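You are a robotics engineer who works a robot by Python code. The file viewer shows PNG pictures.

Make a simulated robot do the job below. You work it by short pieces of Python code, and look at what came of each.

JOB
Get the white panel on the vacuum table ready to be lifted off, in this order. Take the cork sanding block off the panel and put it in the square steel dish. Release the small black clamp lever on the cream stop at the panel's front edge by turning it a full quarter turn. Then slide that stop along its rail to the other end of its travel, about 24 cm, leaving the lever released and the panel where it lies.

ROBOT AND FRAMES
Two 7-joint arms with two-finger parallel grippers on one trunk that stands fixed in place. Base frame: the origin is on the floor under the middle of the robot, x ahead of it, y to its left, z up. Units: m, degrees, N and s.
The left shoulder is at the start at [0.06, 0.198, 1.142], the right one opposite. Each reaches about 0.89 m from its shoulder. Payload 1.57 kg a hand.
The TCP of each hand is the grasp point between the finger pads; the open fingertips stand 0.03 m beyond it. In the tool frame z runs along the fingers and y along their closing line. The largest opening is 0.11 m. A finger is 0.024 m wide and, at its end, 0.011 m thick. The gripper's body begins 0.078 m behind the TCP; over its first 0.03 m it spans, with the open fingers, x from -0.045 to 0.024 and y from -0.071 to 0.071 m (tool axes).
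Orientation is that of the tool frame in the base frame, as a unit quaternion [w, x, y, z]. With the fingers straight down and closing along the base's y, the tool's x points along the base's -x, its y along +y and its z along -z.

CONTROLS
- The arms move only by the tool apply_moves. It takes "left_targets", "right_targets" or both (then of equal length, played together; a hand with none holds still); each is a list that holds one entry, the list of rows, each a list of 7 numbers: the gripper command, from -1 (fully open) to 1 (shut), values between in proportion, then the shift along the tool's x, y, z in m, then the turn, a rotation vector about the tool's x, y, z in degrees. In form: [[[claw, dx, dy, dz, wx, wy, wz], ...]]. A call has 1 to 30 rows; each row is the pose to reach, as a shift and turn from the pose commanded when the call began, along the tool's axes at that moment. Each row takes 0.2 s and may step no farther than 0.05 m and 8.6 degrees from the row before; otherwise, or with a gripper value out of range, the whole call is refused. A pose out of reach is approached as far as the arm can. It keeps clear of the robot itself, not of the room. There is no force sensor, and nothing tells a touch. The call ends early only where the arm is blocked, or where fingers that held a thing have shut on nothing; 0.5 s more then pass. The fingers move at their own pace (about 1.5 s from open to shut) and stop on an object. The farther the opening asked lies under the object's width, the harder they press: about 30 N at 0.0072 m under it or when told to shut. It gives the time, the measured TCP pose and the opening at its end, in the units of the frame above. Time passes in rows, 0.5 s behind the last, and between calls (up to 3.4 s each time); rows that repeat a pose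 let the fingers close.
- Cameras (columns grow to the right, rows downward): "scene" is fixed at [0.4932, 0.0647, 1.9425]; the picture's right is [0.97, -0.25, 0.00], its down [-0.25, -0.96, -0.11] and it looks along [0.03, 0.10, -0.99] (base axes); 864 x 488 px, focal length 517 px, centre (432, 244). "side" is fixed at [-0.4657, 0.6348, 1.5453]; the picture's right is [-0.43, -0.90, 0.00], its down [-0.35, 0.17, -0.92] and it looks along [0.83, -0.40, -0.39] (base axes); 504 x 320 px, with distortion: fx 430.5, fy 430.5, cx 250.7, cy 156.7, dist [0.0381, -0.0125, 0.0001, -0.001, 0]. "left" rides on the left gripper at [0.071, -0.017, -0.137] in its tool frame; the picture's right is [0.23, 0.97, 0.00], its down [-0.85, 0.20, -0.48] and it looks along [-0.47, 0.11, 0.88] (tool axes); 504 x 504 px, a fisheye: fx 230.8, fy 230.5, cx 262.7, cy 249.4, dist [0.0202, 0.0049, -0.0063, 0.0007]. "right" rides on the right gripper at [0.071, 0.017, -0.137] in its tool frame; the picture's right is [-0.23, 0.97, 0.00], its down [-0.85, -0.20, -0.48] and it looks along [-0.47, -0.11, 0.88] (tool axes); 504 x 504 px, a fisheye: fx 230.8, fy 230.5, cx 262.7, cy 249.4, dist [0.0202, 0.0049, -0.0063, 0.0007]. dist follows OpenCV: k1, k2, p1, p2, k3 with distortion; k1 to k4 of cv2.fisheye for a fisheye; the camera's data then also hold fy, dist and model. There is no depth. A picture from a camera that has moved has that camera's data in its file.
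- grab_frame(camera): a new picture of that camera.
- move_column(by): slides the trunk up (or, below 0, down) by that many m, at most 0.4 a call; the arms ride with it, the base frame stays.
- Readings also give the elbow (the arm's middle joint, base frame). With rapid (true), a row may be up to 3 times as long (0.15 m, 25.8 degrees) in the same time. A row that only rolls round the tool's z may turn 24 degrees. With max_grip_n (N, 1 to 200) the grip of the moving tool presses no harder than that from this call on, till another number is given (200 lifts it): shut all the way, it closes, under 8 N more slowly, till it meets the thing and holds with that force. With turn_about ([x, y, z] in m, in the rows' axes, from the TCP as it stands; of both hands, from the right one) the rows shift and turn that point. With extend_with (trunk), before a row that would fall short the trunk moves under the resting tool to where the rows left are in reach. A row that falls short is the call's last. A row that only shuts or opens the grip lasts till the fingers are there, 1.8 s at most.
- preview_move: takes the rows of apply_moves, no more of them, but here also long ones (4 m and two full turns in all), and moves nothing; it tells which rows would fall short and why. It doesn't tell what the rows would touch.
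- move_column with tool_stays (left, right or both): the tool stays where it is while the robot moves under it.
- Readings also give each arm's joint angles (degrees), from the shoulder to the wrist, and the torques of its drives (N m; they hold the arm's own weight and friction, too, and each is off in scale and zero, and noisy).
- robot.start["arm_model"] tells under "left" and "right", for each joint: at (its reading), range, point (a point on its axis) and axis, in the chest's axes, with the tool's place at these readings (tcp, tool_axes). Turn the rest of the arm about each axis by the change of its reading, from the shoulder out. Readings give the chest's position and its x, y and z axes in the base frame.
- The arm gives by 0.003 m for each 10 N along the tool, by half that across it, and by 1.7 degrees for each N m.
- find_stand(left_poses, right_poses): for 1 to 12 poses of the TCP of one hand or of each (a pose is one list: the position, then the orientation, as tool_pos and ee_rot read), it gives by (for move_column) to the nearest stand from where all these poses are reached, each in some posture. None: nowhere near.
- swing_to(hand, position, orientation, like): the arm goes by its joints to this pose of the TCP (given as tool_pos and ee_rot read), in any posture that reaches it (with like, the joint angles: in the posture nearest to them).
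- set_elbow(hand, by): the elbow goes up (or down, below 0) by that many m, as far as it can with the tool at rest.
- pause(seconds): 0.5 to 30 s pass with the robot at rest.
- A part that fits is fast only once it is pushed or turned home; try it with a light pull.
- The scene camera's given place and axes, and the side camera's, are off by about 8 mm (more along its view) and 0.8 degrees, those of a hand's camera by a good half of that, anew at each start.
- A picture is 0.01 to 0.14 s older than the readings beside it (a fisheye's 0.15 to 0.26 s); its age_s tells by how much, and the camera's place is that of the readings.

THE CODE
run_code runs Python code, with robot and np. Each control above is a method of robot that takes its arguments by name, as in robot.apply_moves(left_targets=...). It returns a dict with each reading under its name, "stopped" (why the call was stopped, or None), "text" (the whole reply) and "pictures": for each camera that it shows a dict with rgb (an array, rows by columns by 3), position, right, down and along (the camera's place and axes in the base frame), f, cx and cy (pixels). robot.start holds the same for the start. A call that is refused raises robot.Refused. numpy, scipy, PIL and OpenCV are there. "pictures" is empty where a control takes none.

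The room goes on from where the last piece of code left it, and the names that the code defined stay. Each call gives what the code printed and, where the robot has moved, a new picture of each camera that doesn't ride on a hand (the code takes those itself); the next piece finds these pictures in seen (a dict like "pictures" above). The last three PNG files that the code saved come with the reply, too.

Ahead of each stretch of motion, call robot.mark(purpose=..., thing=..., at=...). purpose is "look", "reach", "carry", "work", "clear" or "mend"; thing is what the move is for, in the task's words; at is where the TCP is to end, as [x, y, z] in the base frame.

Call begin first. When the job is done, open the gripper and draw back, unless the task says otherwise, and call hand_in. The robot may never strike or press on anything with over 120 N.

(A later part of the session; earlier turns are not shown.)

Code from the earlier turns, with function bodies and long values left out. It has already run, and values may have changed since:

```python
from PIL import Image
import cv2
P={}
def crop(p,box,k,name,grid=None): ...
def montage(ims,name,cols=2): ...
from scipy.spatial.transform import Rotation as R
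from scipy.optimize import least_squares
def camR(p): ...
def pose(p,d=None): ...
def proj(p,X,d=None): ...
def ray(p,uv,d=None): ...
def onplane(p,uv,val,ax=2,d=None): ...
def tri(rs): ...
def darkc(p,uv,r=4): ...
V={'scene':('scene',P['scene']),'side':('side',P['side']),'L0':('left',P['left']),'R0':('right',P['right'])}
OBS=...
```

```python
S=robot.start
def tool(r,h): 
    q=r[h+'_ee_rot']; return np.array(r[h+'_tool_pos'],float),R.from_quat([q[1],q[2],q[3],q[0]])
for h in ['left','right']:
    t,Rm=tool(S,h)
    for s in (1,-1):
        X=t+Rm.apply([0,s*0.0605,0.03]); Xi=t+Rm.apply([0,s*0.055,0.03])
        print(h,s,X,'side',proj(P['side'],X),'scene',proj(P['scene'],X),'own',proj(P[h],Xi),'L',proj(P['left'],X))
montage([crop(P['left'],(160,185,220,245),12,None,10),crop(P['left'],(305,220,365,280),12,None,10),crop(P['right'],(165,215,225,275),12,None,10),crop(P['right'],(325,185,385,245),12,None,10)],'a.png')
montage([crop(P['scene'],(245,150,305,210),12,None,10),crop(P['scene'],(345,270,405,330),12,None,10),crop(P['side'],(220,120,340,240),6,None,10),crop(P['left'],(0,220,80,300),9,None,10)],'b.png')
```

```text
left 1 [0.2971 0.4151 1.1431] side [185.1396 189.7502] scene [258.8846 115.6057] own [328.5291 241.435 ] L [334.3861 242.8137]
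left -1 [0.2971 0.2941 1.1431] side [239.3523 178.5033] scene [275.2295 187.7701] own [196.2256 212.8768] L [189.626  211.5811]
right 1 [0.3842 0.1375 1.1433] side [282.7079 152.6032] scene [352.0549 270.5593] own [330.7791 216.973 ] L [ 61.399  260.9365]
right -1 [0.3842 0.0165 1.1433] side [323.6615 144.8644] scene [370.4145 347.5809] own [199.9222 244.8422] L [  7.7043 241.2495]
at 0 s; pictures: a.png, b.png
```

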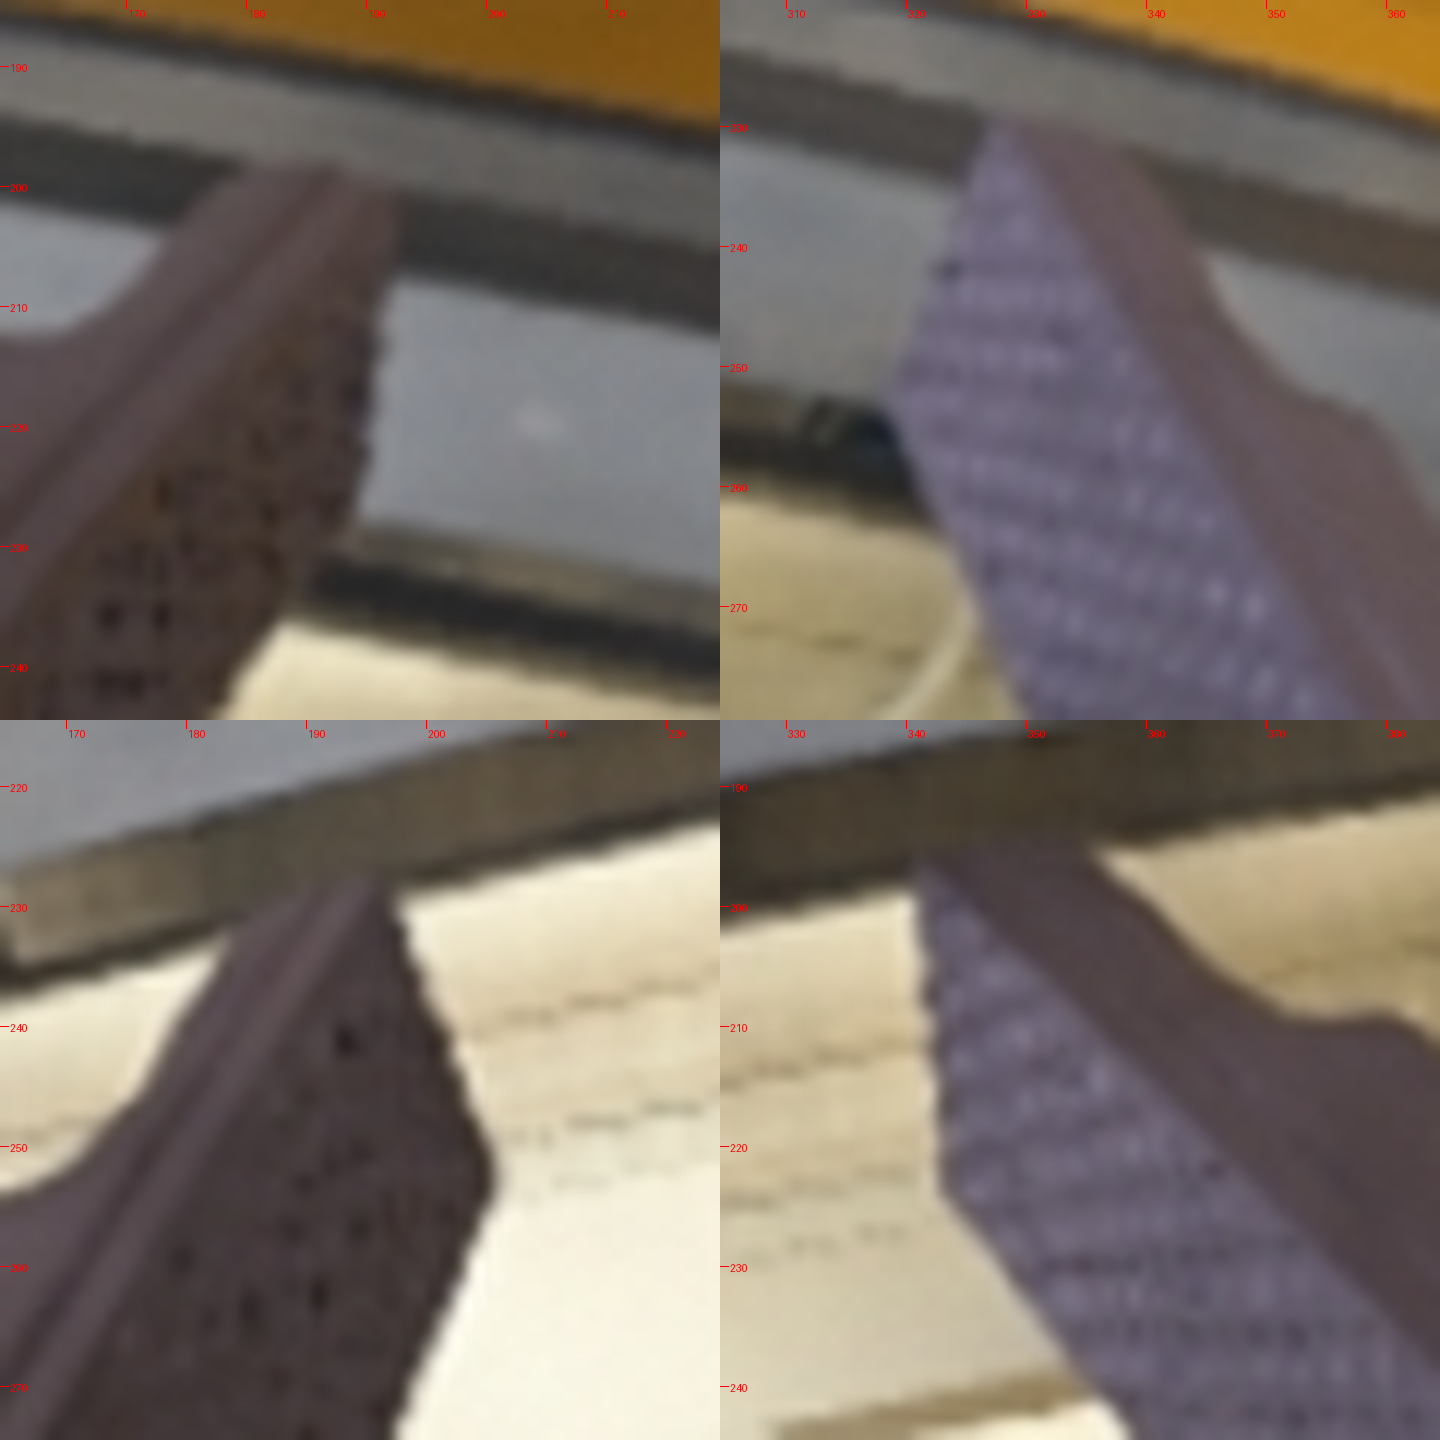

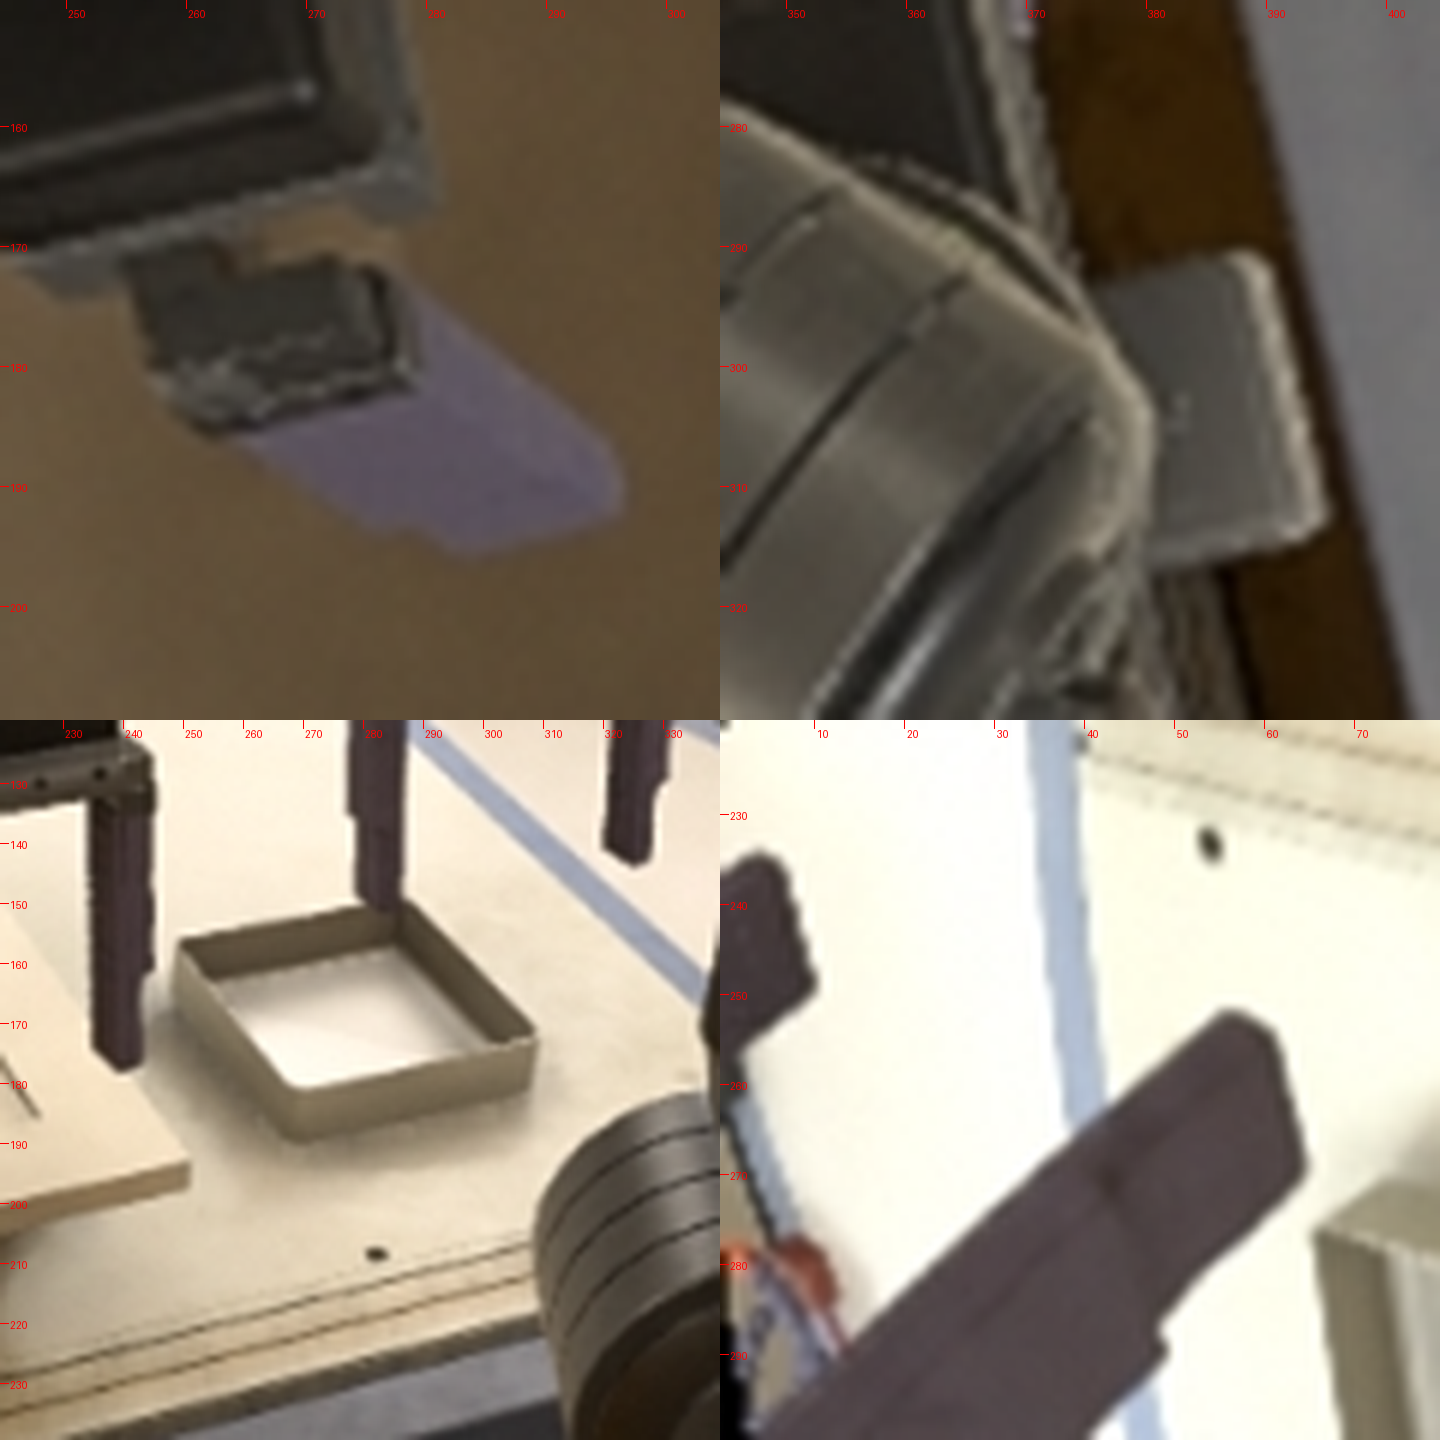

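```python
OBS['h0']={'L0':OBS['h1'].pop('L0'),'scene':darkc(P['scene'],(494,414))}
OBS['pFR']['R0']=(330.2,246.5)
OBS['pin']={'R0':(362.5,268),'scene':(462.5,214.5),'side':(226,185.7)}
OBS['cFL']={'side':(154.5,181.7),'scene':(463.5,108.3)}
OBS['cBL']={'side':(149.6,170.6),'scene':(494,98.8)}
OBS['cFR']={'side':(191.3,174.3),'scene':(478,162)}
OBS['cFRb']={'side':(191.5,182.5),'scene':(479.3,164.7)}
OBS['dFL']={'side':(268,181.5),'scene':(510.5,292.5),'L0':(65.5,275.5)}
OBS['dBL']={'side':(249,156.2),'scene':(589,273)}
OBS['dFR']={'side':(309.5,172),'scene':(531,371.7)}
OBS['dBR']={'side':(287.3,148.8),'scene':(612.3,353.8)}
KN=[]
tl,Rl=tool(S,'left');tr,Rr=tool(S,'right')
for v,t,Rm,l in [('L0',tl,Rl,[((.012,-.055),(192.8,201)),((-.012,-.055),(189,227)),((.012,.055),(327,229)),((-.012,.055),(318.6,253))]),
  ('R0',tr,Rr,[((.012,-.055),(197,228)),((-.012,-.055),(206,253)),((.012,.055),(340.5,196)),((-.012,.055),(342.8,223.5))]),
  ('side',tl,Rl,[((0,.0605),(184.5,187.8)),((0,-.0605),(239.2,176.3))]),('side',tr,Rr,[((0,.0605),(282.7,150)),((0,-.0605),(324,142.3))]),
  ('scene',tl,Rl,[((0,-.0605),(289,190.5))]),('L0',tr,Rr,[((0,.0605),(60.5,261)),((0,-.0605),(6.5,243))])]:
    for (x,y),uv in l: KN.append((v,t+Rm.apply([x,y,.03]),uv,1.5))
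CAMS=['scene','side','left','right']
def BA(extra=None,verbose=True):
    names=list(OBS); X0=np.array([tri([ray(V[v][1],uv) for v,uv in OBS[k].items()]) for k in names])
    hv=[v for v in V if V[v][0] in('left','right')]
    def un(z):
        D={c:z[6*i:6*i+6] for i,c in enumerate(CAMS)}
        E={v:z[24+6*i:30+6*i] for i,v in enumerate(hv)}
        X=dict(zip(names,z[24+6*len(hv):].reshape(-1,3))); 
        DV={v:D[V[v][0]]+E.get(v,0) for v in V}
        return D,E,DV,X
    def f(z):
        D,E,DV,X=un(z); r=[]
        for c in CAMS:
            s=1 if c in('scene','side') else .55
            r+=list(D[c]/(s*np.array([.007,.007,.012,.012,.012,.012])))
        for v in hv: r+=list(E[v]/np.array([.001,.001,.001,.002,.002,.002]))
        for k in names:
            for v,uv in OBS[k].items(): r+=list((proj(V[v][1],X[k],DV[v])-uv)/0.7)
        for v,Xk,uv,s in KN: r+=list((proj(V[v][1],Xk,DV[v])-uv)/s)
        if extra: r+=extra(X)
        return np.array(r)
    z=least_squares(f,np.r_[np.zeros(24+6*len(hv)),X0.ravel()],loss='soft_l1',f_scale=2,x_scale=0.01).x
    D,E,DV,X=un(z)
    if verbose:
        for c in CAMS: print(c,D[c][:3],np.degrees(D[c][3:]))
        for k in names: print(k,X[k],{v:np.round(proj(V[v][1],X[k],DV[v])-uv,1).tolist() for v,uv in OBS[k].items()})
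        print([(v,np.round(proj(V[v][1],Xk,DV[v])-uv,1).tolist()) for v,Xk,uv,s in KN])
    return D,DV,X
def extra(X):
    r=[]
    for g in (['h0','h1','h2','h3'],['sFL','sFR','sBL','sBR'],['dFL','dFR','dBL','dBR'],['cFL','cBL','cFR']):
        z=np.array([X[k][2] for k in g]); r+=list((z-z.mean())/0.001)
    return r
D,DV,X=BA(extra)
```

```text
scene [-0.0062  0.001  -0.0169] [ 0.1702 -0.7043  0.1423]
side [-0.0006 -0.0091  0.0013] [-0.8411  0.0519 -0.4702]
left [ 0.0033 -0.0007 -0.0019] [-0.1843  0.2735  0.1708]
right [-0.0031  0.0031  0.0123] [ 0.0833 -0.4266 -0.1569]
sFL [0.4906 0.453  0.9482] {'side': [-0.5, -0.7], 'L0': [-0.3, -0.3], 'R0': [0.1, 0.4], 'scene': [-0.6, 0.0]}
sFR [0.4904 0.3951 0.9481] {'side': [0.4, -0.7], 'L0': [-0.0, -0.5], 'R0': [0.4, 0.1], 'scene': [0.0, -0.3]}
sBL [0.5174 0.4555 0.9491] {'side': [-0.7, 1.0], 'L0': [-0.8, 1.4], 'R0': [-0.8, -0.7], 'scene': [-0.3, -0.2]}
sBR [0.518  0.3965 0.9491] {'side': [-0.0, 1.2], 'L0': [-0.1, 2.1], 'R0': [-0.4, -1.1], 'scene': [0.2, 0.1]}
screw [0.4741 0.4223 0.8959] {'side': [-0.1, -0.2], 'L0': [0.1, -0.4], 'R0': [-0.0, 0.2]}
tip [0.4701 0.3641 0.8958] {'side': [-0.1, -0.3], 'L0': [0.1, -1.5], 'R0': [0.5, 0.5], 'scene': [0.4, 0.1]}
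h1 [0.5402 0.0396 0.8701] {'scene': [0.0, -0.1], 'side': [-0.2, -0.0], 'R0': [-0.3, -0.1]}
h2 [0.5409 0.2674 0.8699] {'side': [-0.3, -0.6], 'L0': [-0.1, -0.4]}
h3 [0.541  0.4937 0.8699] {'side': [0.2, -0.0], 'L0': [0.2, 0.1]}
pFR [0.5191 0.157  0.9608] {'scene': [0.3, -0.1], 'side': [0.3, -0.1], 'R0': [0.1, -0.2]}
h0 [ 0.5404 -0.1873  0.8702] {'L0': [-0.2, -1.0], 'scene': [0.5, -0.3]}
pin [0.5724 0.2121 0.9712] {'R0': [0.1, 0.3], 'scene': [-0.1, 0.0], 'side': [0.2, 0.3]}
cFL [0.6235 0.4057 1.0051] {'side': [0.3, -0.6], 'scene': [-0.2, -0.3]}
cBL [0.685  0.4071 1.0063] {'side': [-0.6, 1.5], 'scene': [0.3, 0.5]}
cFR [0.6236 0.2975 1.0052] {'side': [0.6, -0.4], 'scene': [-0.1, -0.4]}
cFRb [0.6289 0.2983 0.975 ] {'side': [0.1, 0.0], 'scene': [0.0, -0.0]}
dFL [0.6252 0.0422 0.9338] {'side': [1.0, -2.3], 'scene': [-1.2, 1.0], 'L0': [42.6, 14.3]}
dBL [0.7876 0.0409 0.9352] {'side': [-1.2, 3.7], 'scene': [0.2, 0.6]}
dFR [ 0.6258 -0.1131  0.934 ] {'side': [0.5, -1.6], 'scene': [-0.2, -0.3]}
dBR [ 0.7879 -0.1196  0.9351] {'side': [0.1, 3.7], 'scene': [0.3, 0.0]}
[('L0', [0.2, -1.4]), ('L0', [0.9, 0.2]), ('L0', [0.5, -0.2]), ('L0', [-0.7, 0.5]), ('R0', [-0.5, -1.0]), ('R0', [0.7, 0.5]), ('R0', [-0.5, -0.1]), ('R0', [0.1, 2.0]), ('side', [0.3, -0.4]), ('side', [-0.1, 0.0]), ('side', [-0.1, 0.2]), ('side', [-0.3, 0.4]), ('scene', [0.1, -0.1]), ('L0', [-0.9, 0.6]), ('L0', [-0.1, -0.8])]
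at 0 s; pictures: none, as the robot has not moved
```

```python
OBS['dFR']['L0']=OBS['dFL'].pop('L0')
def extra(X):
    r=[]
    for g in (['h0','h1','h2','h3'],):
        z=np.array([X[k][2] for k in g]); r+=list((z-z.mean())/0.001)
    return r
D,DV,X=BA(extra)
crop(P['side'],(0,100,504,320),3,'a.png',20)
crop(P['scene'],(300,0,864,488),2,'b.png',20)
```

```text
scene [-0.005  -0.0002 -0.0153] [ 0.1586 -0.7402 -0.0502]
side [ 0.0017 -0.0013  0.0041] [-0.4297 -0.075  -0.2815]
left [ 0.0036 -0.0009 -0.0025] [-0.2824  0.1982  0.3156]
right [-0.0035  0.0026  0.0122] [-0.103  -0.2811 -0.1603]
sFL [0.491  0.4529 0.9488] {'side': [-0.6, -0.4], 'L0': [-0.1, -0.4], 'R0': [-0.2, 0.3], 'scene': [-0.3, 0.0]}
sFR [0.4909 0.3952 0.9486] {'side': [0.3, -0.3], 'L0': [0.2, -0.5], 'R0': [0.0, 0.1], 'scene': [0.3, -0.2]}
sBL [0.5166 0.4545 0.9528] {'side': [-0.4, 0.5], 'L0': [-0.8, 1.7], 'R0': [-0.5, -0.6], 'scene': [-0.5, -0.2]}
sBR [0.5176 0.3958 0.9526] {'side': [0.2, 0.7], 'L0': [-0.1, 2.6], 'R0': [-0.1, -0.9], 'scene': [0.1, 0.1]}
screw [0.4743 0.422  0.8978] {'side': [0.0, -0.2], 'L0': [0.2, -0.3], 'R0': [-0.1, 0.2]}
tip [0.4703 0.3639 0.8976] {'side': [0.1, -0.3], 'L0': [0.2, -1.3], 'R0': [0.5, 0.4], 'scene': [0.4, 0.2]}
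h1 [0.5412 0.0405 0.8718] {'scene': [0.0, -0.0], 'side': [-0.2, 0.1], 'R0': [-0.2, -0.0]}
h2 [0.5409 0.2673 0.8716] {'side': [-0.0, -0.3], 'L0': [0.1, -0.2]}
h3 [0.5417 0.4931 0.8717] {'side': [0.3, 0.1], 'L0': [0.2, 0.2]}
pFR [0.5198 0.1576 0.9619] {'scene': [0.2, -0.0], 'side': [0.3, -0.0], 'R0': [0.2, -0.2]}
h0 [ 0.5411 -0.1861  0.8718] {'L0': [0.2, -0.1], 'scene': [0.0, 0.1]}
pin [0.5728 0.2127 0.9728] {'R0': [0.2, 0.4], 'scene': [-0.1, 0.1], 'side': [0.1, 0.4]}
cFL [0.6236 0.4061 1.0052] {'side': [0.1, 0.0], 'scene': [0.0, -0.1]}
cBL [0.6825 0.4058 1.0147] {'side': [-0.2, -0.1], 'scene': [-0.0, 0.1]}
cFR [0.6238 0.2981 1.0057] {'side': [0.5, 0.1], 'scene': [0.1, -0.3]}
cFRb [0.6287 0.2987 0.9775] {'side': [0.0, 0.0], 'scene': [0.0, -0.0]}
dFL [0.63   0.0447 0.9264] {'side': [-0.1, -0.0], 'scene': [-0.0, 0.0]}
dBL [0.7819 0.0438 0.956 ] {'side': [-0.9, -0.1], 'scene': [-0.1, 0.4]}
dFR [ 0.6285 -0.1127  0.9289] {'side': [0.3, 0.1], 'scene': [0.0, -0.2], 'L0': [-0.1, 0.1]}
dBR [ 0.7826 -0.1136  0.956 ] {'side': [-0.0, -0.0], 'scene': [-0.0, 0.0]}
[('L0', [0.2, -1.2]), ('L0', [1.1, 0.3]), ('L0', [0.2, -0.5]), ('L0', [-0.8, 0.2]), ('R0', [-0.6, -1.2]), ('R0', [0.6, 0.3]), ('R0', [-0.6, -0.1]), ('R0', [-0.1, 1.9]), ('side', [-0.1, -0.8]), ('side', [-0.2, -0.4]), ('side', [0.0, 0.1]), ('side', [-0.1, 0.2]), ('scene', [-0.4, -0.1]), ('L0', [-0.4, 0.9]), ('L0', [0.5, -0.1])]
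at 0 s; pictures: a.png, b.png
```

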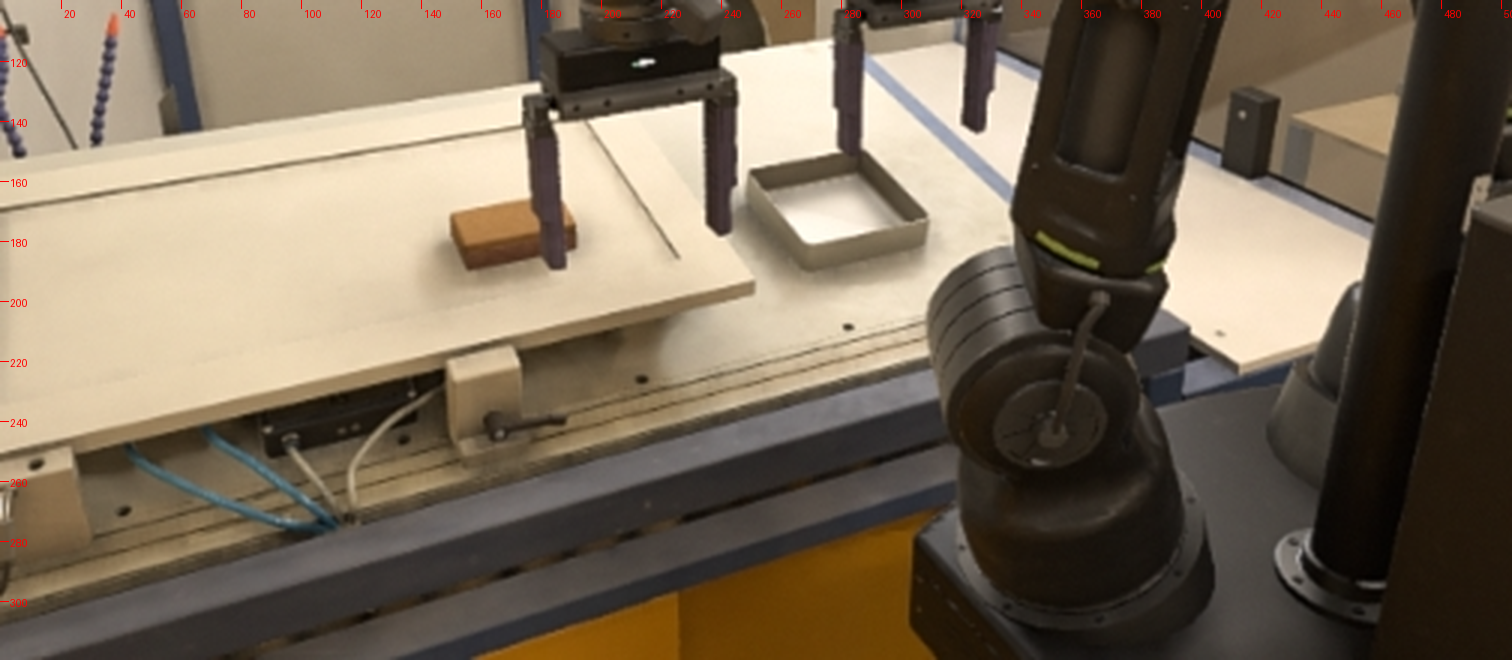

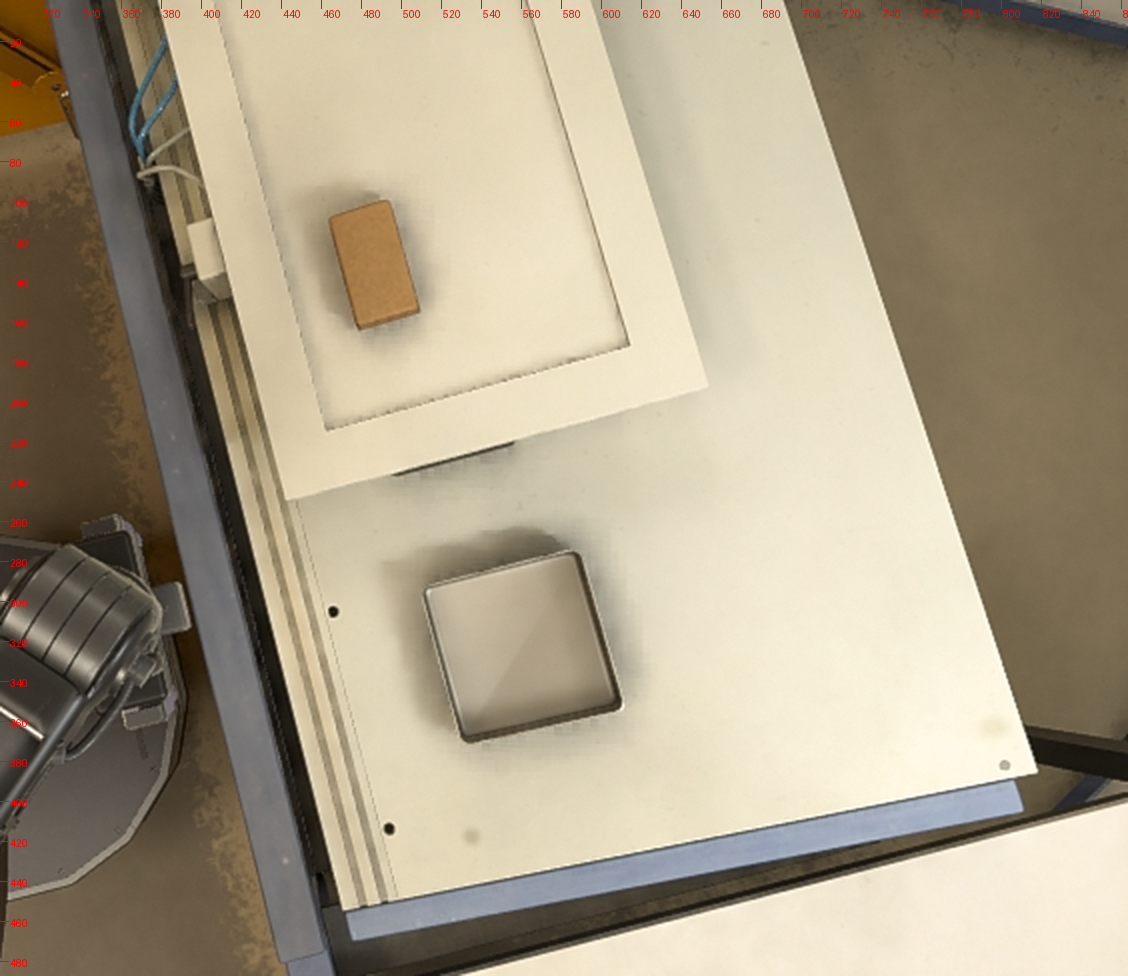

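```python
def line_xz(obs):
    # lines parallel to y: intersect rays in x-z
    A=np.zeros((2,2));b=np.zeros(2)
    for v,uv in obs:
        t,d=ray(V[v][1],uv,DV[v]); t=t[[0,2]]; d=d[[0,2]]/np.linalg.norm(d[[0,2]])
        M=np.eye(2)-np.outer(d,d);A+=M;b+=M@t
    return np.linalg.solve(A,b)
fi=line_xz([('side',(0,168.7)),('side',(173,141.5)),('scene',(614.5,172)),('scene',(562.7,0))]);print('far inner',fi)
fo=line_xz([('side',(0,161)),('side',(173,135)),('scene',(653,192.5)),('scene',(595,0))]);print('far outer',fo)
ft=line_xz([('side',(20,150)),('side',(173,128)),('scene',(818.5,386)),('scene',(691,0))]);print('table far',ft)
print(np.degrees(np.arctan2(fi[1]-X['pFR'][2],fi[0]-X['pFR'][0])),np.degrees(np.arctan2(ft[1]-X['h1'][2],ft[0]-X['h1'][0])))
print('beam near top',line_xz([('side',(200,276)),('scene',(439.5,480)),('scene',(340,65))]))
print('beam far top',line_xz([('side',(200,261)),('scene',(460,474)),('scene',(342,0))]))
crop(P['side'],(0,130,160,210),9,'a.png',10)
crop(P['left'],(170,170,350,310),8,'b.png',10)
crop(P['right'],(340,120,504,250),8,'c.png',10)
```

```text
far inner [0.8591 1.0221]
far outer [0.917  1.0232]
table far [1.1275 0.9727]
10.049917501677394 9.767192990115559
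beam near top [0.3993 0.828 ]
beam far top [0.4422 0.8403]
at 0 s; pictures: a.png, b.png, c.png
```

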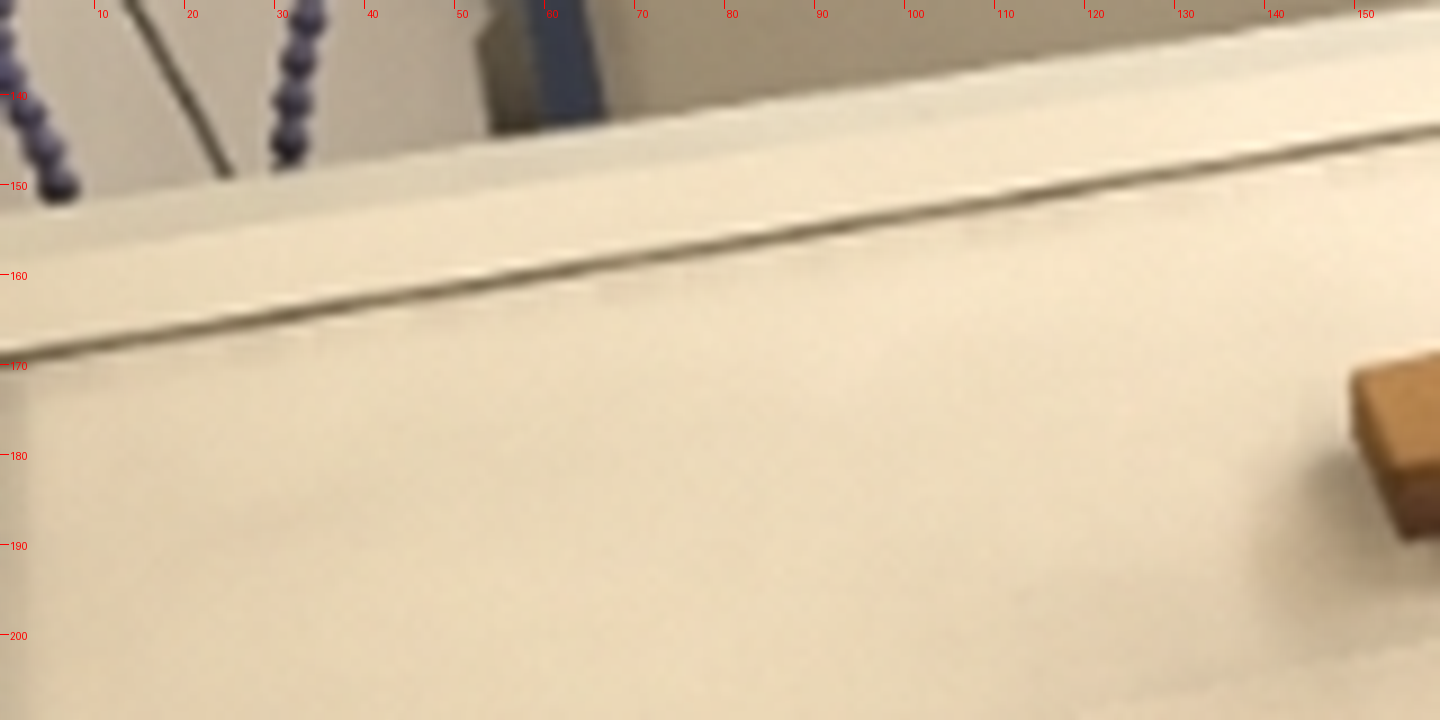

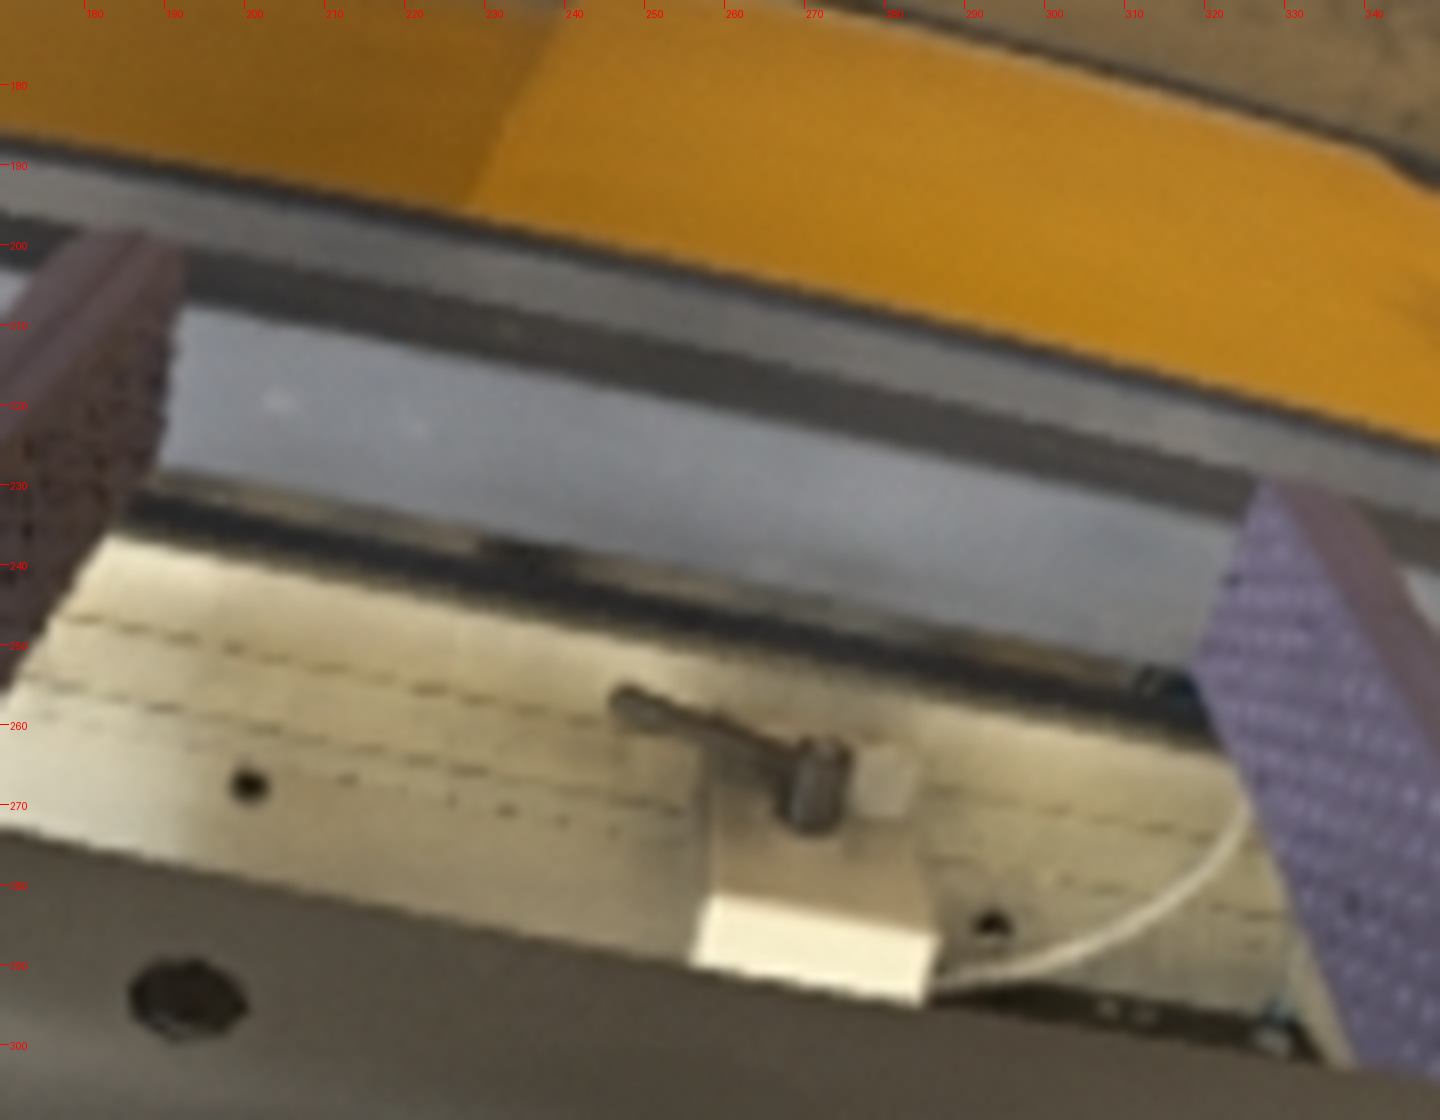

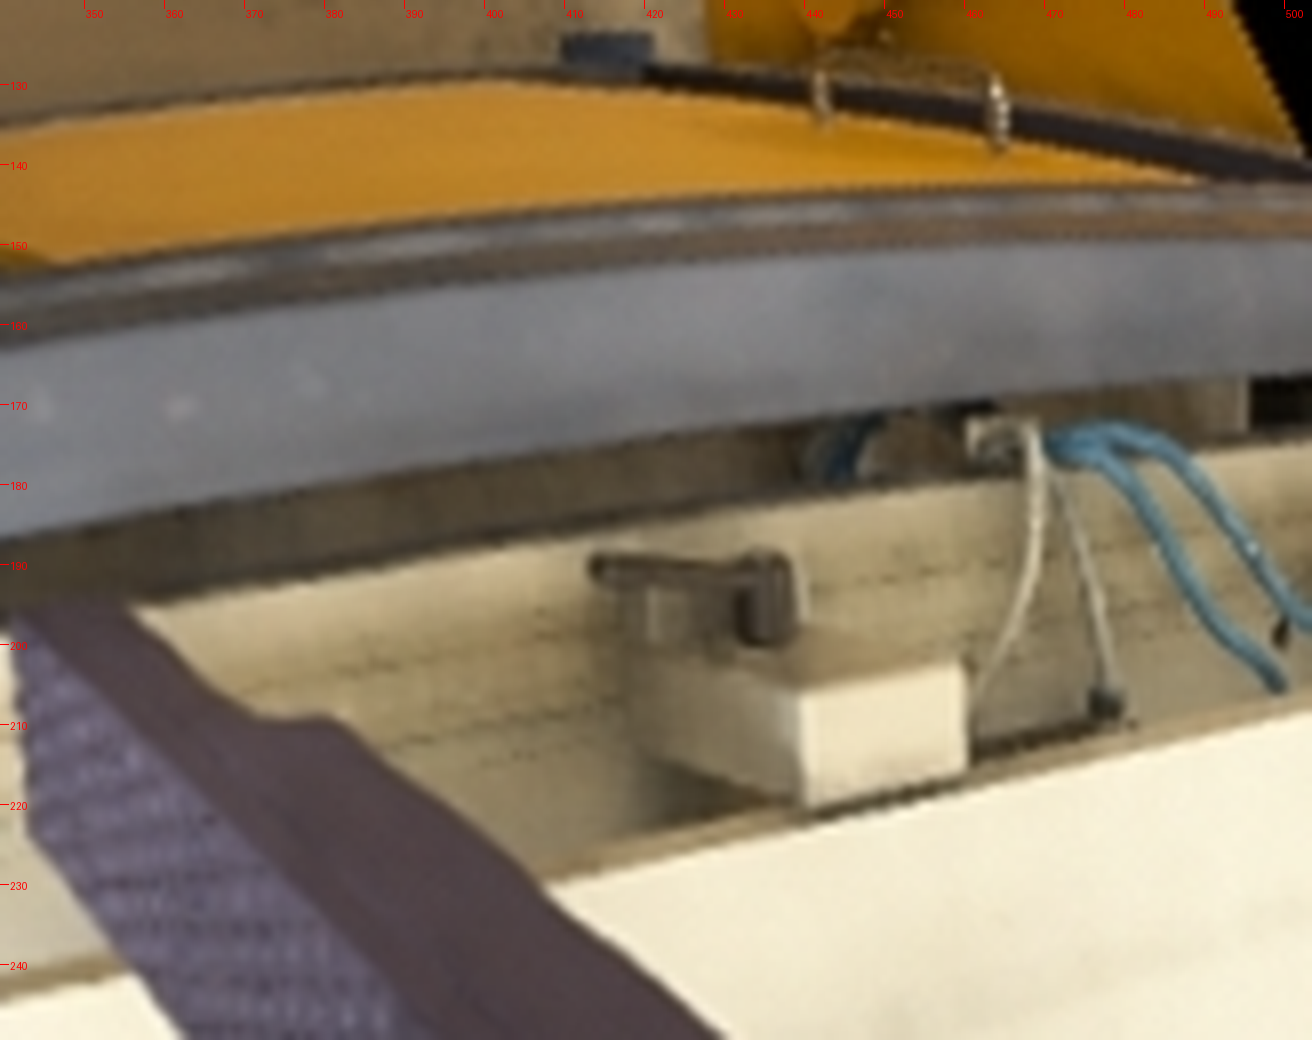

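```python
a=np.radians(10); U=np.array([np.cos(a),0,np.sin(a)]); Yv=np.array([0,1.,0]); N=np.array([-np.sin(a),0,np.cos(a)]); O=np.array([0.541,0,0.8717])
TB=np.array([U,Yv,N]).T
def W(u,y,n): return O+TB@np.array([u,y,n])
def T(X): return (np.array(X)-O)@TB
for k in X: print(k,T(X[k]))
def onT(v,uv,val,ax=2):
    t,d=ray(V[v][1],uv,DV[v]); t=T(t); d=d@TB; return t+d*(val-t[ax])/d[ax]
print('cork',[onT('scene',uv,0.1168) for uv in [(463.5,108.3),(494,98.8),(509,153),(478,162)]])
print('dish',[onT('scene',uv,0.04) for uv in [(510.5,292.5),(589,273),(612.3,353.8),(531,371.7)]])
def frame(z,y):
    z=np.array(z,float);z/=np.linalg.norm(z); y=np.array(y,float); y=y-z*(y@z); y/=np.linalg.norm(y)
    return R.from_matrix(np.array([np.cross(y,z),y,z]).T)
def q(Rm): x,y,z,w=Rm.as_quat(); return [float(w),float(x),float(y),float(z)]
def P7(p,Rm): return [float(v) for v in p]+q(Rm)
R0=R.from_quat([0,1,0,0])
CMD={'left':(tl.copy(),R0),'right':(tr.copy(),R0)}
def claw(w): return float(np.clip(1-2*w/0.11,-1,1))
def rows(h,poses):
    p0,r0=CMD[h]
    return [[[float(g)]+r0.inv().apply(p-p0).tolist()+np.degrees((r0.inv()*r).as_rotvec()).tolist() for g,p,r in poses]]
lean=np.radians(15)
Rc=frame(-N*np.cos(lean)-Yv*np.sin(lean),U); print(Rc.as_matrix())
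zc=Rc.apply([0,0,1])
cork=W(0.1345,0.352,0.102)
pg=cork-zc*0.024   # TCP at grasp
ppre=pg+N*0.06
pd=pg+TB@np.array([0.172-0.1345,-0.033-0.352,-0.088+0.003])
print(pg,T(pg),T(pg+zc*0.03),pd,T(pd))
print(robot.find_stand(left_poses=[P7(ppre,Rc),P7(pg,Rc),P7(pd+N*0.13,Rc),P7(pd,Rc)]))
pr=np.array([0.33,-0.22,1.1733])
L=[(-1,ppre,Rc),(-1,pg,Rc),(-1,pg+N*0.05,Rc),(-1,pd+N*0.12,Rc),(-1,pd,Rc)]
r=robot.preview_move(left_targets=rows('left',L),right_targets=rows('right',[(-1,pr,R0)]*len(L)));print(r['text'])
```

```text
sFL [-0.0359  0.4529  0.0846]
sFR [-0.036   0.3952  0.0844]
sBL [-0.0099  0.4545  0.0841]
sBR [-0.009   0.3958  0.0837]
screw [-0.0612  0.422   0.0373]
tip [-0.0651  0.3639  0.0378]
h1 [0.0002 0.0405 0.0001]
h2 [-0.0001  0.2673 -0.0001]
h3 [ 0.0007  0.4931 -0.0001]
pFR [-0.0052  0.1576  0.0926]
h0 [ 0.0001 -0.1861  0.0001]
pin [0.0489 0.2127 0.0941]
cFL [0.1045 0.4061 0.1171]
cBL [0.1642 0.4058 0.1163]
cFR [0.1049 0.2981 0.1176]
cFRb [0.1048 0.2987 0.089 ]
dFL [0.0971 0.0447 0.0384]
dBL [0.2518 0.0438 0.0412]
dFR [ 0.0961 -0.1127  0.0411]
dBR [ 0.2526 -0.1136  0.041 ]
cork [array([0.1044, 0.406 , 0.1168]), array([0.1643, 0.4059, 0.1168]), array([0.1644, 0.2975, 0.1168]), array([0.1046, 0.2977, 0.1168])]
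dish [array([0.0972, 0.0448, 0.04  ]), array([0.2524, 0.0445, 0.04  ]), array([ 0.2527, -0.1138,  0.04  ]), array([ 0.0958, -0.1132,  0.04  ])]
[[ 0.0449  0.9848  0.1677]
 [ 0.9659  0.     -0.2588]
 [-0.2549  0.1736 -0.9513]]
[0.6517 0.3582 1.0183] [0.1345 0.3582 0.1252] [0.1345 0.3504 0.0962] [ 0.7034 -0.0268  0.9411] [ 0.172  -0.0268  0.0402]
{'stopped': None, 'text': 'by: None', 'by': None, 'pictures': {}}
every row is in reach
at 0 s; pictures: scene, side
```

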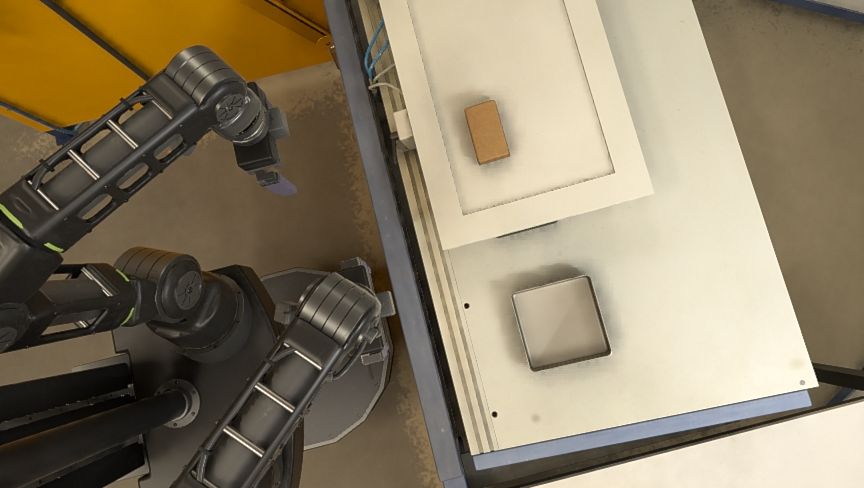

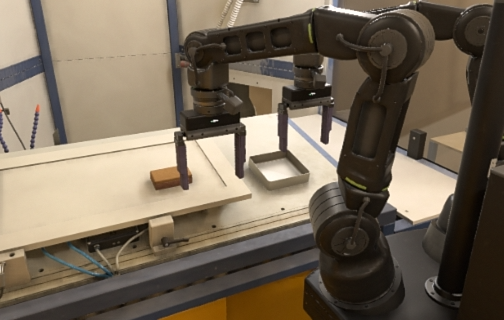

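```python
AM=S['arm_model']; chest=np.array(S['chest position'])
def fk(h,qd,pts=False):
    m=AM[h]; Rt=np.eye(3); tt=np.zeros(3); out=[]
    for i in range(7):
        p=np.array(m['point'][i]); out.append(Rt@p+tt+chest)
        Ri=R.from_rotvec(np.array(m['axis'][i])/np.linalg.norm(m['axis'][i])*np.radians(qd[i]-m['at'][i])).as_matrix()
        tt=tt+Rt@(p-Ri@p); Rt=Rt@Ri
    pos=Rt@np.array(m['tcp'])+tt+chest; Rm=R.from_matrix(Rt@np.array(m['tool_axes']).T)
    return (pos,Rm,out) if pts else (pos,Rm)
def ik(h,p,Rm,q0,w=2e-4):
    lo,hi=np.array(AM[h]['range']).T
    def f(x):
        a_,b_=fk(h,x); return np.r_[(a_-p)*10,(b_*Rm.inv()).as_rotvec()*3,(x-q0)*w]
    s=least_squares(f,np.clip(q0,lo+.01,hi-.01),bounds=(lo,hi)); return s.x,np.linalg.norm(s.fun[:3])/10,np.degrees(np.linalg.norm(s.fun[3:6])/3)
def leverpose(phi,gam=45,rad=0.045,ul=-0.062,hy=0.424,hn=0.0375,beyond=0.012):
    g=np.radians(gam); z=U*np.cos(g)-N*np.sin(g); ph=np.radians(phi)
    rr=-Yv*np.cos(ph)+N*np.sin(ph)
    y=np.cross(rr,z); Rm=frame(z,y)
    c=W(ul,hy,hn)+rad*rr
    return c-z*(0.03-beyond),Rm
qq=np.array(S['left_joint angles'])
L=[(-1,ppre,Rc),(-1,pg,Rc),(-1,pg+N*0.04,Rc),(-1,pd+N*0.11,Rc),(-1,pd,Rc),(-1,pd+N*0.11,Rc)]
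p_,R_=leverpose(0); L.append((0,p_-R_.apply([0,0,0.07]),R_)); print(R_.as_matrix())
for ph in (0,30,60,90): L.append((0,)+leverpose(ph))
p_,R_=leverpose(90); L+=[(0,p_+U*.03,R_),(0,p_+U*.03-Yv*.12,R_),(0,p_+U*.03-Yv*.25,R_),(0,p_-Yv*.25+N*.08,R_)]
for g,p,Rm in L:
    qq,e1,e2=ik('left',p,Rm,qq); print(T(p),qq.round(0),round(e1,4),round(e2,2),fk('left',qq,True)[2][3])
r=robot.preview_move(left_targets=rows('left',L),right_targets=rows('right',[(-1,pr,R0)]*len(L)));print(r['text'])
```

```text
[[-0.      0.5736  0.8192]
 [ 1.      0.      0.    ]
 [-0.      0.8192 -0.5736]]
[0.1345 0.3582 0.1852] [ 32.  43.  33.  53. -26.  79. -98.] 0.0 0.0 [0.2679 0.3676 1.2997]
[0.1345 0.3582 0.1252] [ 33.  47.  32.  55. -27.  73. -99.] 0.0 0.0 [0.2786 0.3733 1.2774]
[0.1345 0.3582 0.1652] [ 32.  44.  33.  54. -26.  77. -99.] 0.0 0.0 [0.271  0.3699 1.293 ]
[ 0.172  -0.0268  0.1502] [ -8.  62.  28.  46. -34.  71. -63.] 0.0 0.0 [0.3416 0.1855 1.2733]
[ 0.172  -0.0268  0.0402] [ -5.  72.  26.  43. -36.  62. -65.] 0.0 0.0 [0.3606 0.1782 1.2184]
[ 0.172  -0.0268  0.1502] [ -8.  62.  28.  46. -34.  71. -63.] 0.0 0.0 [0.3417 0.1856 1.2733]
[-0.1242  0.379   0.0997] [ 37.   8. -17. 147. -60. -42. -85.] 0.0119 1.49 [0.115  0.3528 1.4066]
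[-0.0747  0.379   0.0502] [ 32.  21. -14. 141. -43. -45. -94.] 0.0 0.0 [0.1762 0.3703 1.3739]
[-0.0747  0.385   0.0727] [ 35.  15. -11. 142. -47. -41. -69.] 0.0 0.0 [0.1506 0.3643 1.3892]
[-0.0747  0.4015  0.0892] [ 39.  12.  -9. 141. -53. -38. -35.] 0.0 0.0 [0.132  0.3603 1.3978]
[-0.0747  0.424   0.0952] [ 43.  11.  -7. 138. -60. -37.   9.] 0.0 0.0 [0.125  0.3629 1.398 ]
[-0.0447  0.424   0.0952] [ 41.  13.  -5. 134. -57. -33.  10.] 0.0 0.0 [0.1351 0.3638 1.3947]
[-0.0447  0.304   0.0952] [ 24.  12.  -4. 147. -21. -37. -14.] 0.0033 0.29 [0.1508 0.3386 1.4047]
[-0.0447  0.174   0.0952] [-15.  23. -12. 147.  18. -45. -23.] 0.0232 1.64 [0.2098 0.2607 1.4077]
[-0.0747  0.174   0.1752] [-45.   1. -32. 147.  59. -28. -62.] 0.0507 6.5 [0.0978 0.2939 1.4358]
left hand would fall short: row 7, 8, 13, 14, 15 (row 7: joint 4, 5 at its end (1 is at the shoulder); short by 0.113 m and 12.0 degrees; the last pose is in reach with the trunk moved by -0.15 m; with extend_with the robot looks for a place from which the rows are in reach)
at 0 s; pictures: scene, side
```

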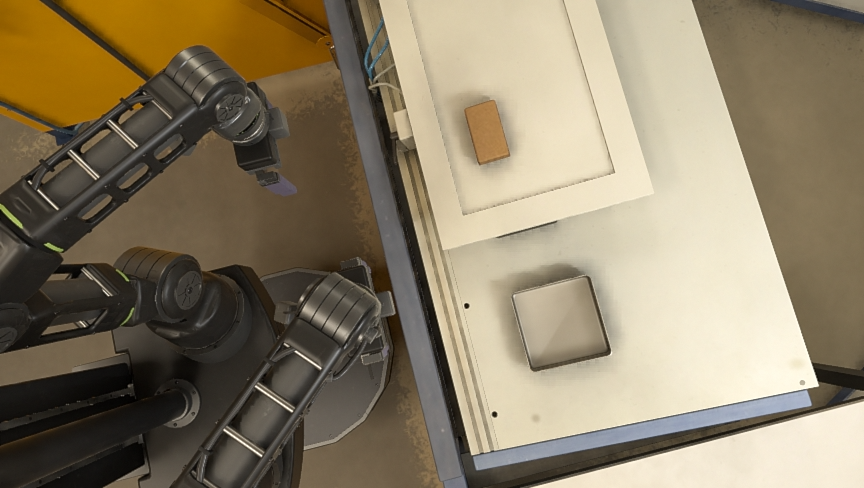

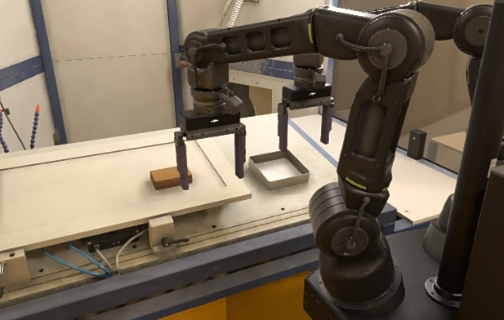

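```python
from scipy.spatial.transform import Slerp
def ease(t): return 0.5-0.5*np.cos(np.pi*np.clip(t,0,1))
def bez(pts,s):
    pts=[np.array(p,float) for p in pts]
    while len(pts)>1: pts=[(1-s)*a_+s*b_ for a_,b_ in zip(pts[:-1],pts[1:])]
    return pts[0]
def rl(r0,r1,s): return r0*R.from_rotvec((r0.inv()*r1).as_rotvec()*s)
def seg(pts,r0,r1,g0,g1,n,rs=lambda s:s):
    return [(g0+(g1-g0)*ease((i+1)/n),bez(pts,ease((i+1)/n)),rl(r0,r1,rs(ease((i+1)/n)))) for i in range(n)]
def steps(h,L):
    ps=[CMD[h]]+[(p,r) for g,p,r in L]
    return max(np.linalg.norm(a_[0]-b_[0]) for a_,b_ in zip(ps,ps[1:])),max(np.degrees((a_[1].inv()*b_[1]).magnitude()) for a_,b_ in zip(ps,ps[1:]))
def go(L=None,Rr=None,**kw):
    global last
    if L: kw['left_targets']=rows('left',L)
    if Rr: kw['right_targets']=rows('right',Rr)
    r=robot.apply_moves(**kw); last=r
    print(r['text'])
    for h,l in (('left',L),('right',Rr)):
        if l:
            CMD[h]=(l[-1][1].copy(),l[-1][2]); t,Rm=tool(r,h)
            print(h,'T',T(t),'err(T)',(t-CMD[h][0])@TB,np.degrees((Rm*CMD[h][1].inv()).as_rotvec())@TB)
    if r['stopped']: print('STOPPED',r['stopped'])
    return r
def snap(name,c='left'):
    p=robot.grab_frame(camera=c)['pictures'][c]; V[name]=(c,p); DV[name]=D[c]; return p
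ppre=pg+N*0.05
L=seg([tl,ppre+np.array([-0.05,0,0.04]),ppre],R0,Rc,-1,claw(0.095),18)
Rr_=seg([tr,pr],R0,R0,-1,-1,18)
print(steps('left',L),steps('right',Rr_))
pv=robot.preview_move(left_targets=rows('left',L),right_targets=rows('right',Rr_))['text'];print(pv)
if 'every row' in pv:
    robot.mark(purpose='reach',thing='cork sanding block',at=pg.tolist())
    go(L,Rr_)
    p=snap('L1'); crop(p,(0,0,504,504),2,'a.png',20)
```

```text
(np.float64(0.036664255368165984), np.float64(8.047296481053857)) (np.float64(0.026212628117403394), np.float64(0.0))
every row is in reach
clock: 5.7
left_tool_pos: [0.6427, 0.356, 1.0696]
left_ee_rot: [0.153, 0.705, 0.692, -0.032]
left_gripper_width: 0.0962
left_joint angles: [34.9, 44.6, 40.0, 54.1, -31.1, 79.0, -95.8]
left_joint torques: [-5.16, -26.28, 4.66, -7.42, 0.49, -0.13, 0.06]
left_elbow: [0.2659, 0.3759, 1.29]
right_tool_pos: [0.3283, -0.2221, 1.1738]
right_ee_rot: [0.0, 0.0, 1.0, 0.0]
right_gripper_width: 0.1101
right_joint angles: [14.1, -19.5, 23.1, 119.9, -12.5, 81.0, 9.9]
right_joint torques: [-3.0, -4.12, 2.43, -5.29, -0.08, -0.2, 0.0]
right_elbow: [-0.0087, -0.2737, 1.4337]
left joints allow a turn about the tool's z of: [80.0, -280.0]
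right joints allow a turn about the tool's z of: [190.0, -180.0]
trunk travel left (down, up): [-0.59, 0.0]
chest position: [0.0009, 0.0011, 1.141]
chest axes: [[1.0, 0.0, -0.0012], [0.0, 1.0, -0.0005], [0.0012, 0.0005, 1.0]]
left T [0.1345 0.356  0.1772] err(T) [ 0.     -0.0022  0.0021] [-0.066   0.1313  0.242 ]
right T [-0.157  -0.2221  0.3344] err(T) [-0.0016 -0.0021  0.0008] [0. 0. 0.]
at 6 s; pictures: scene, side, a.png
```

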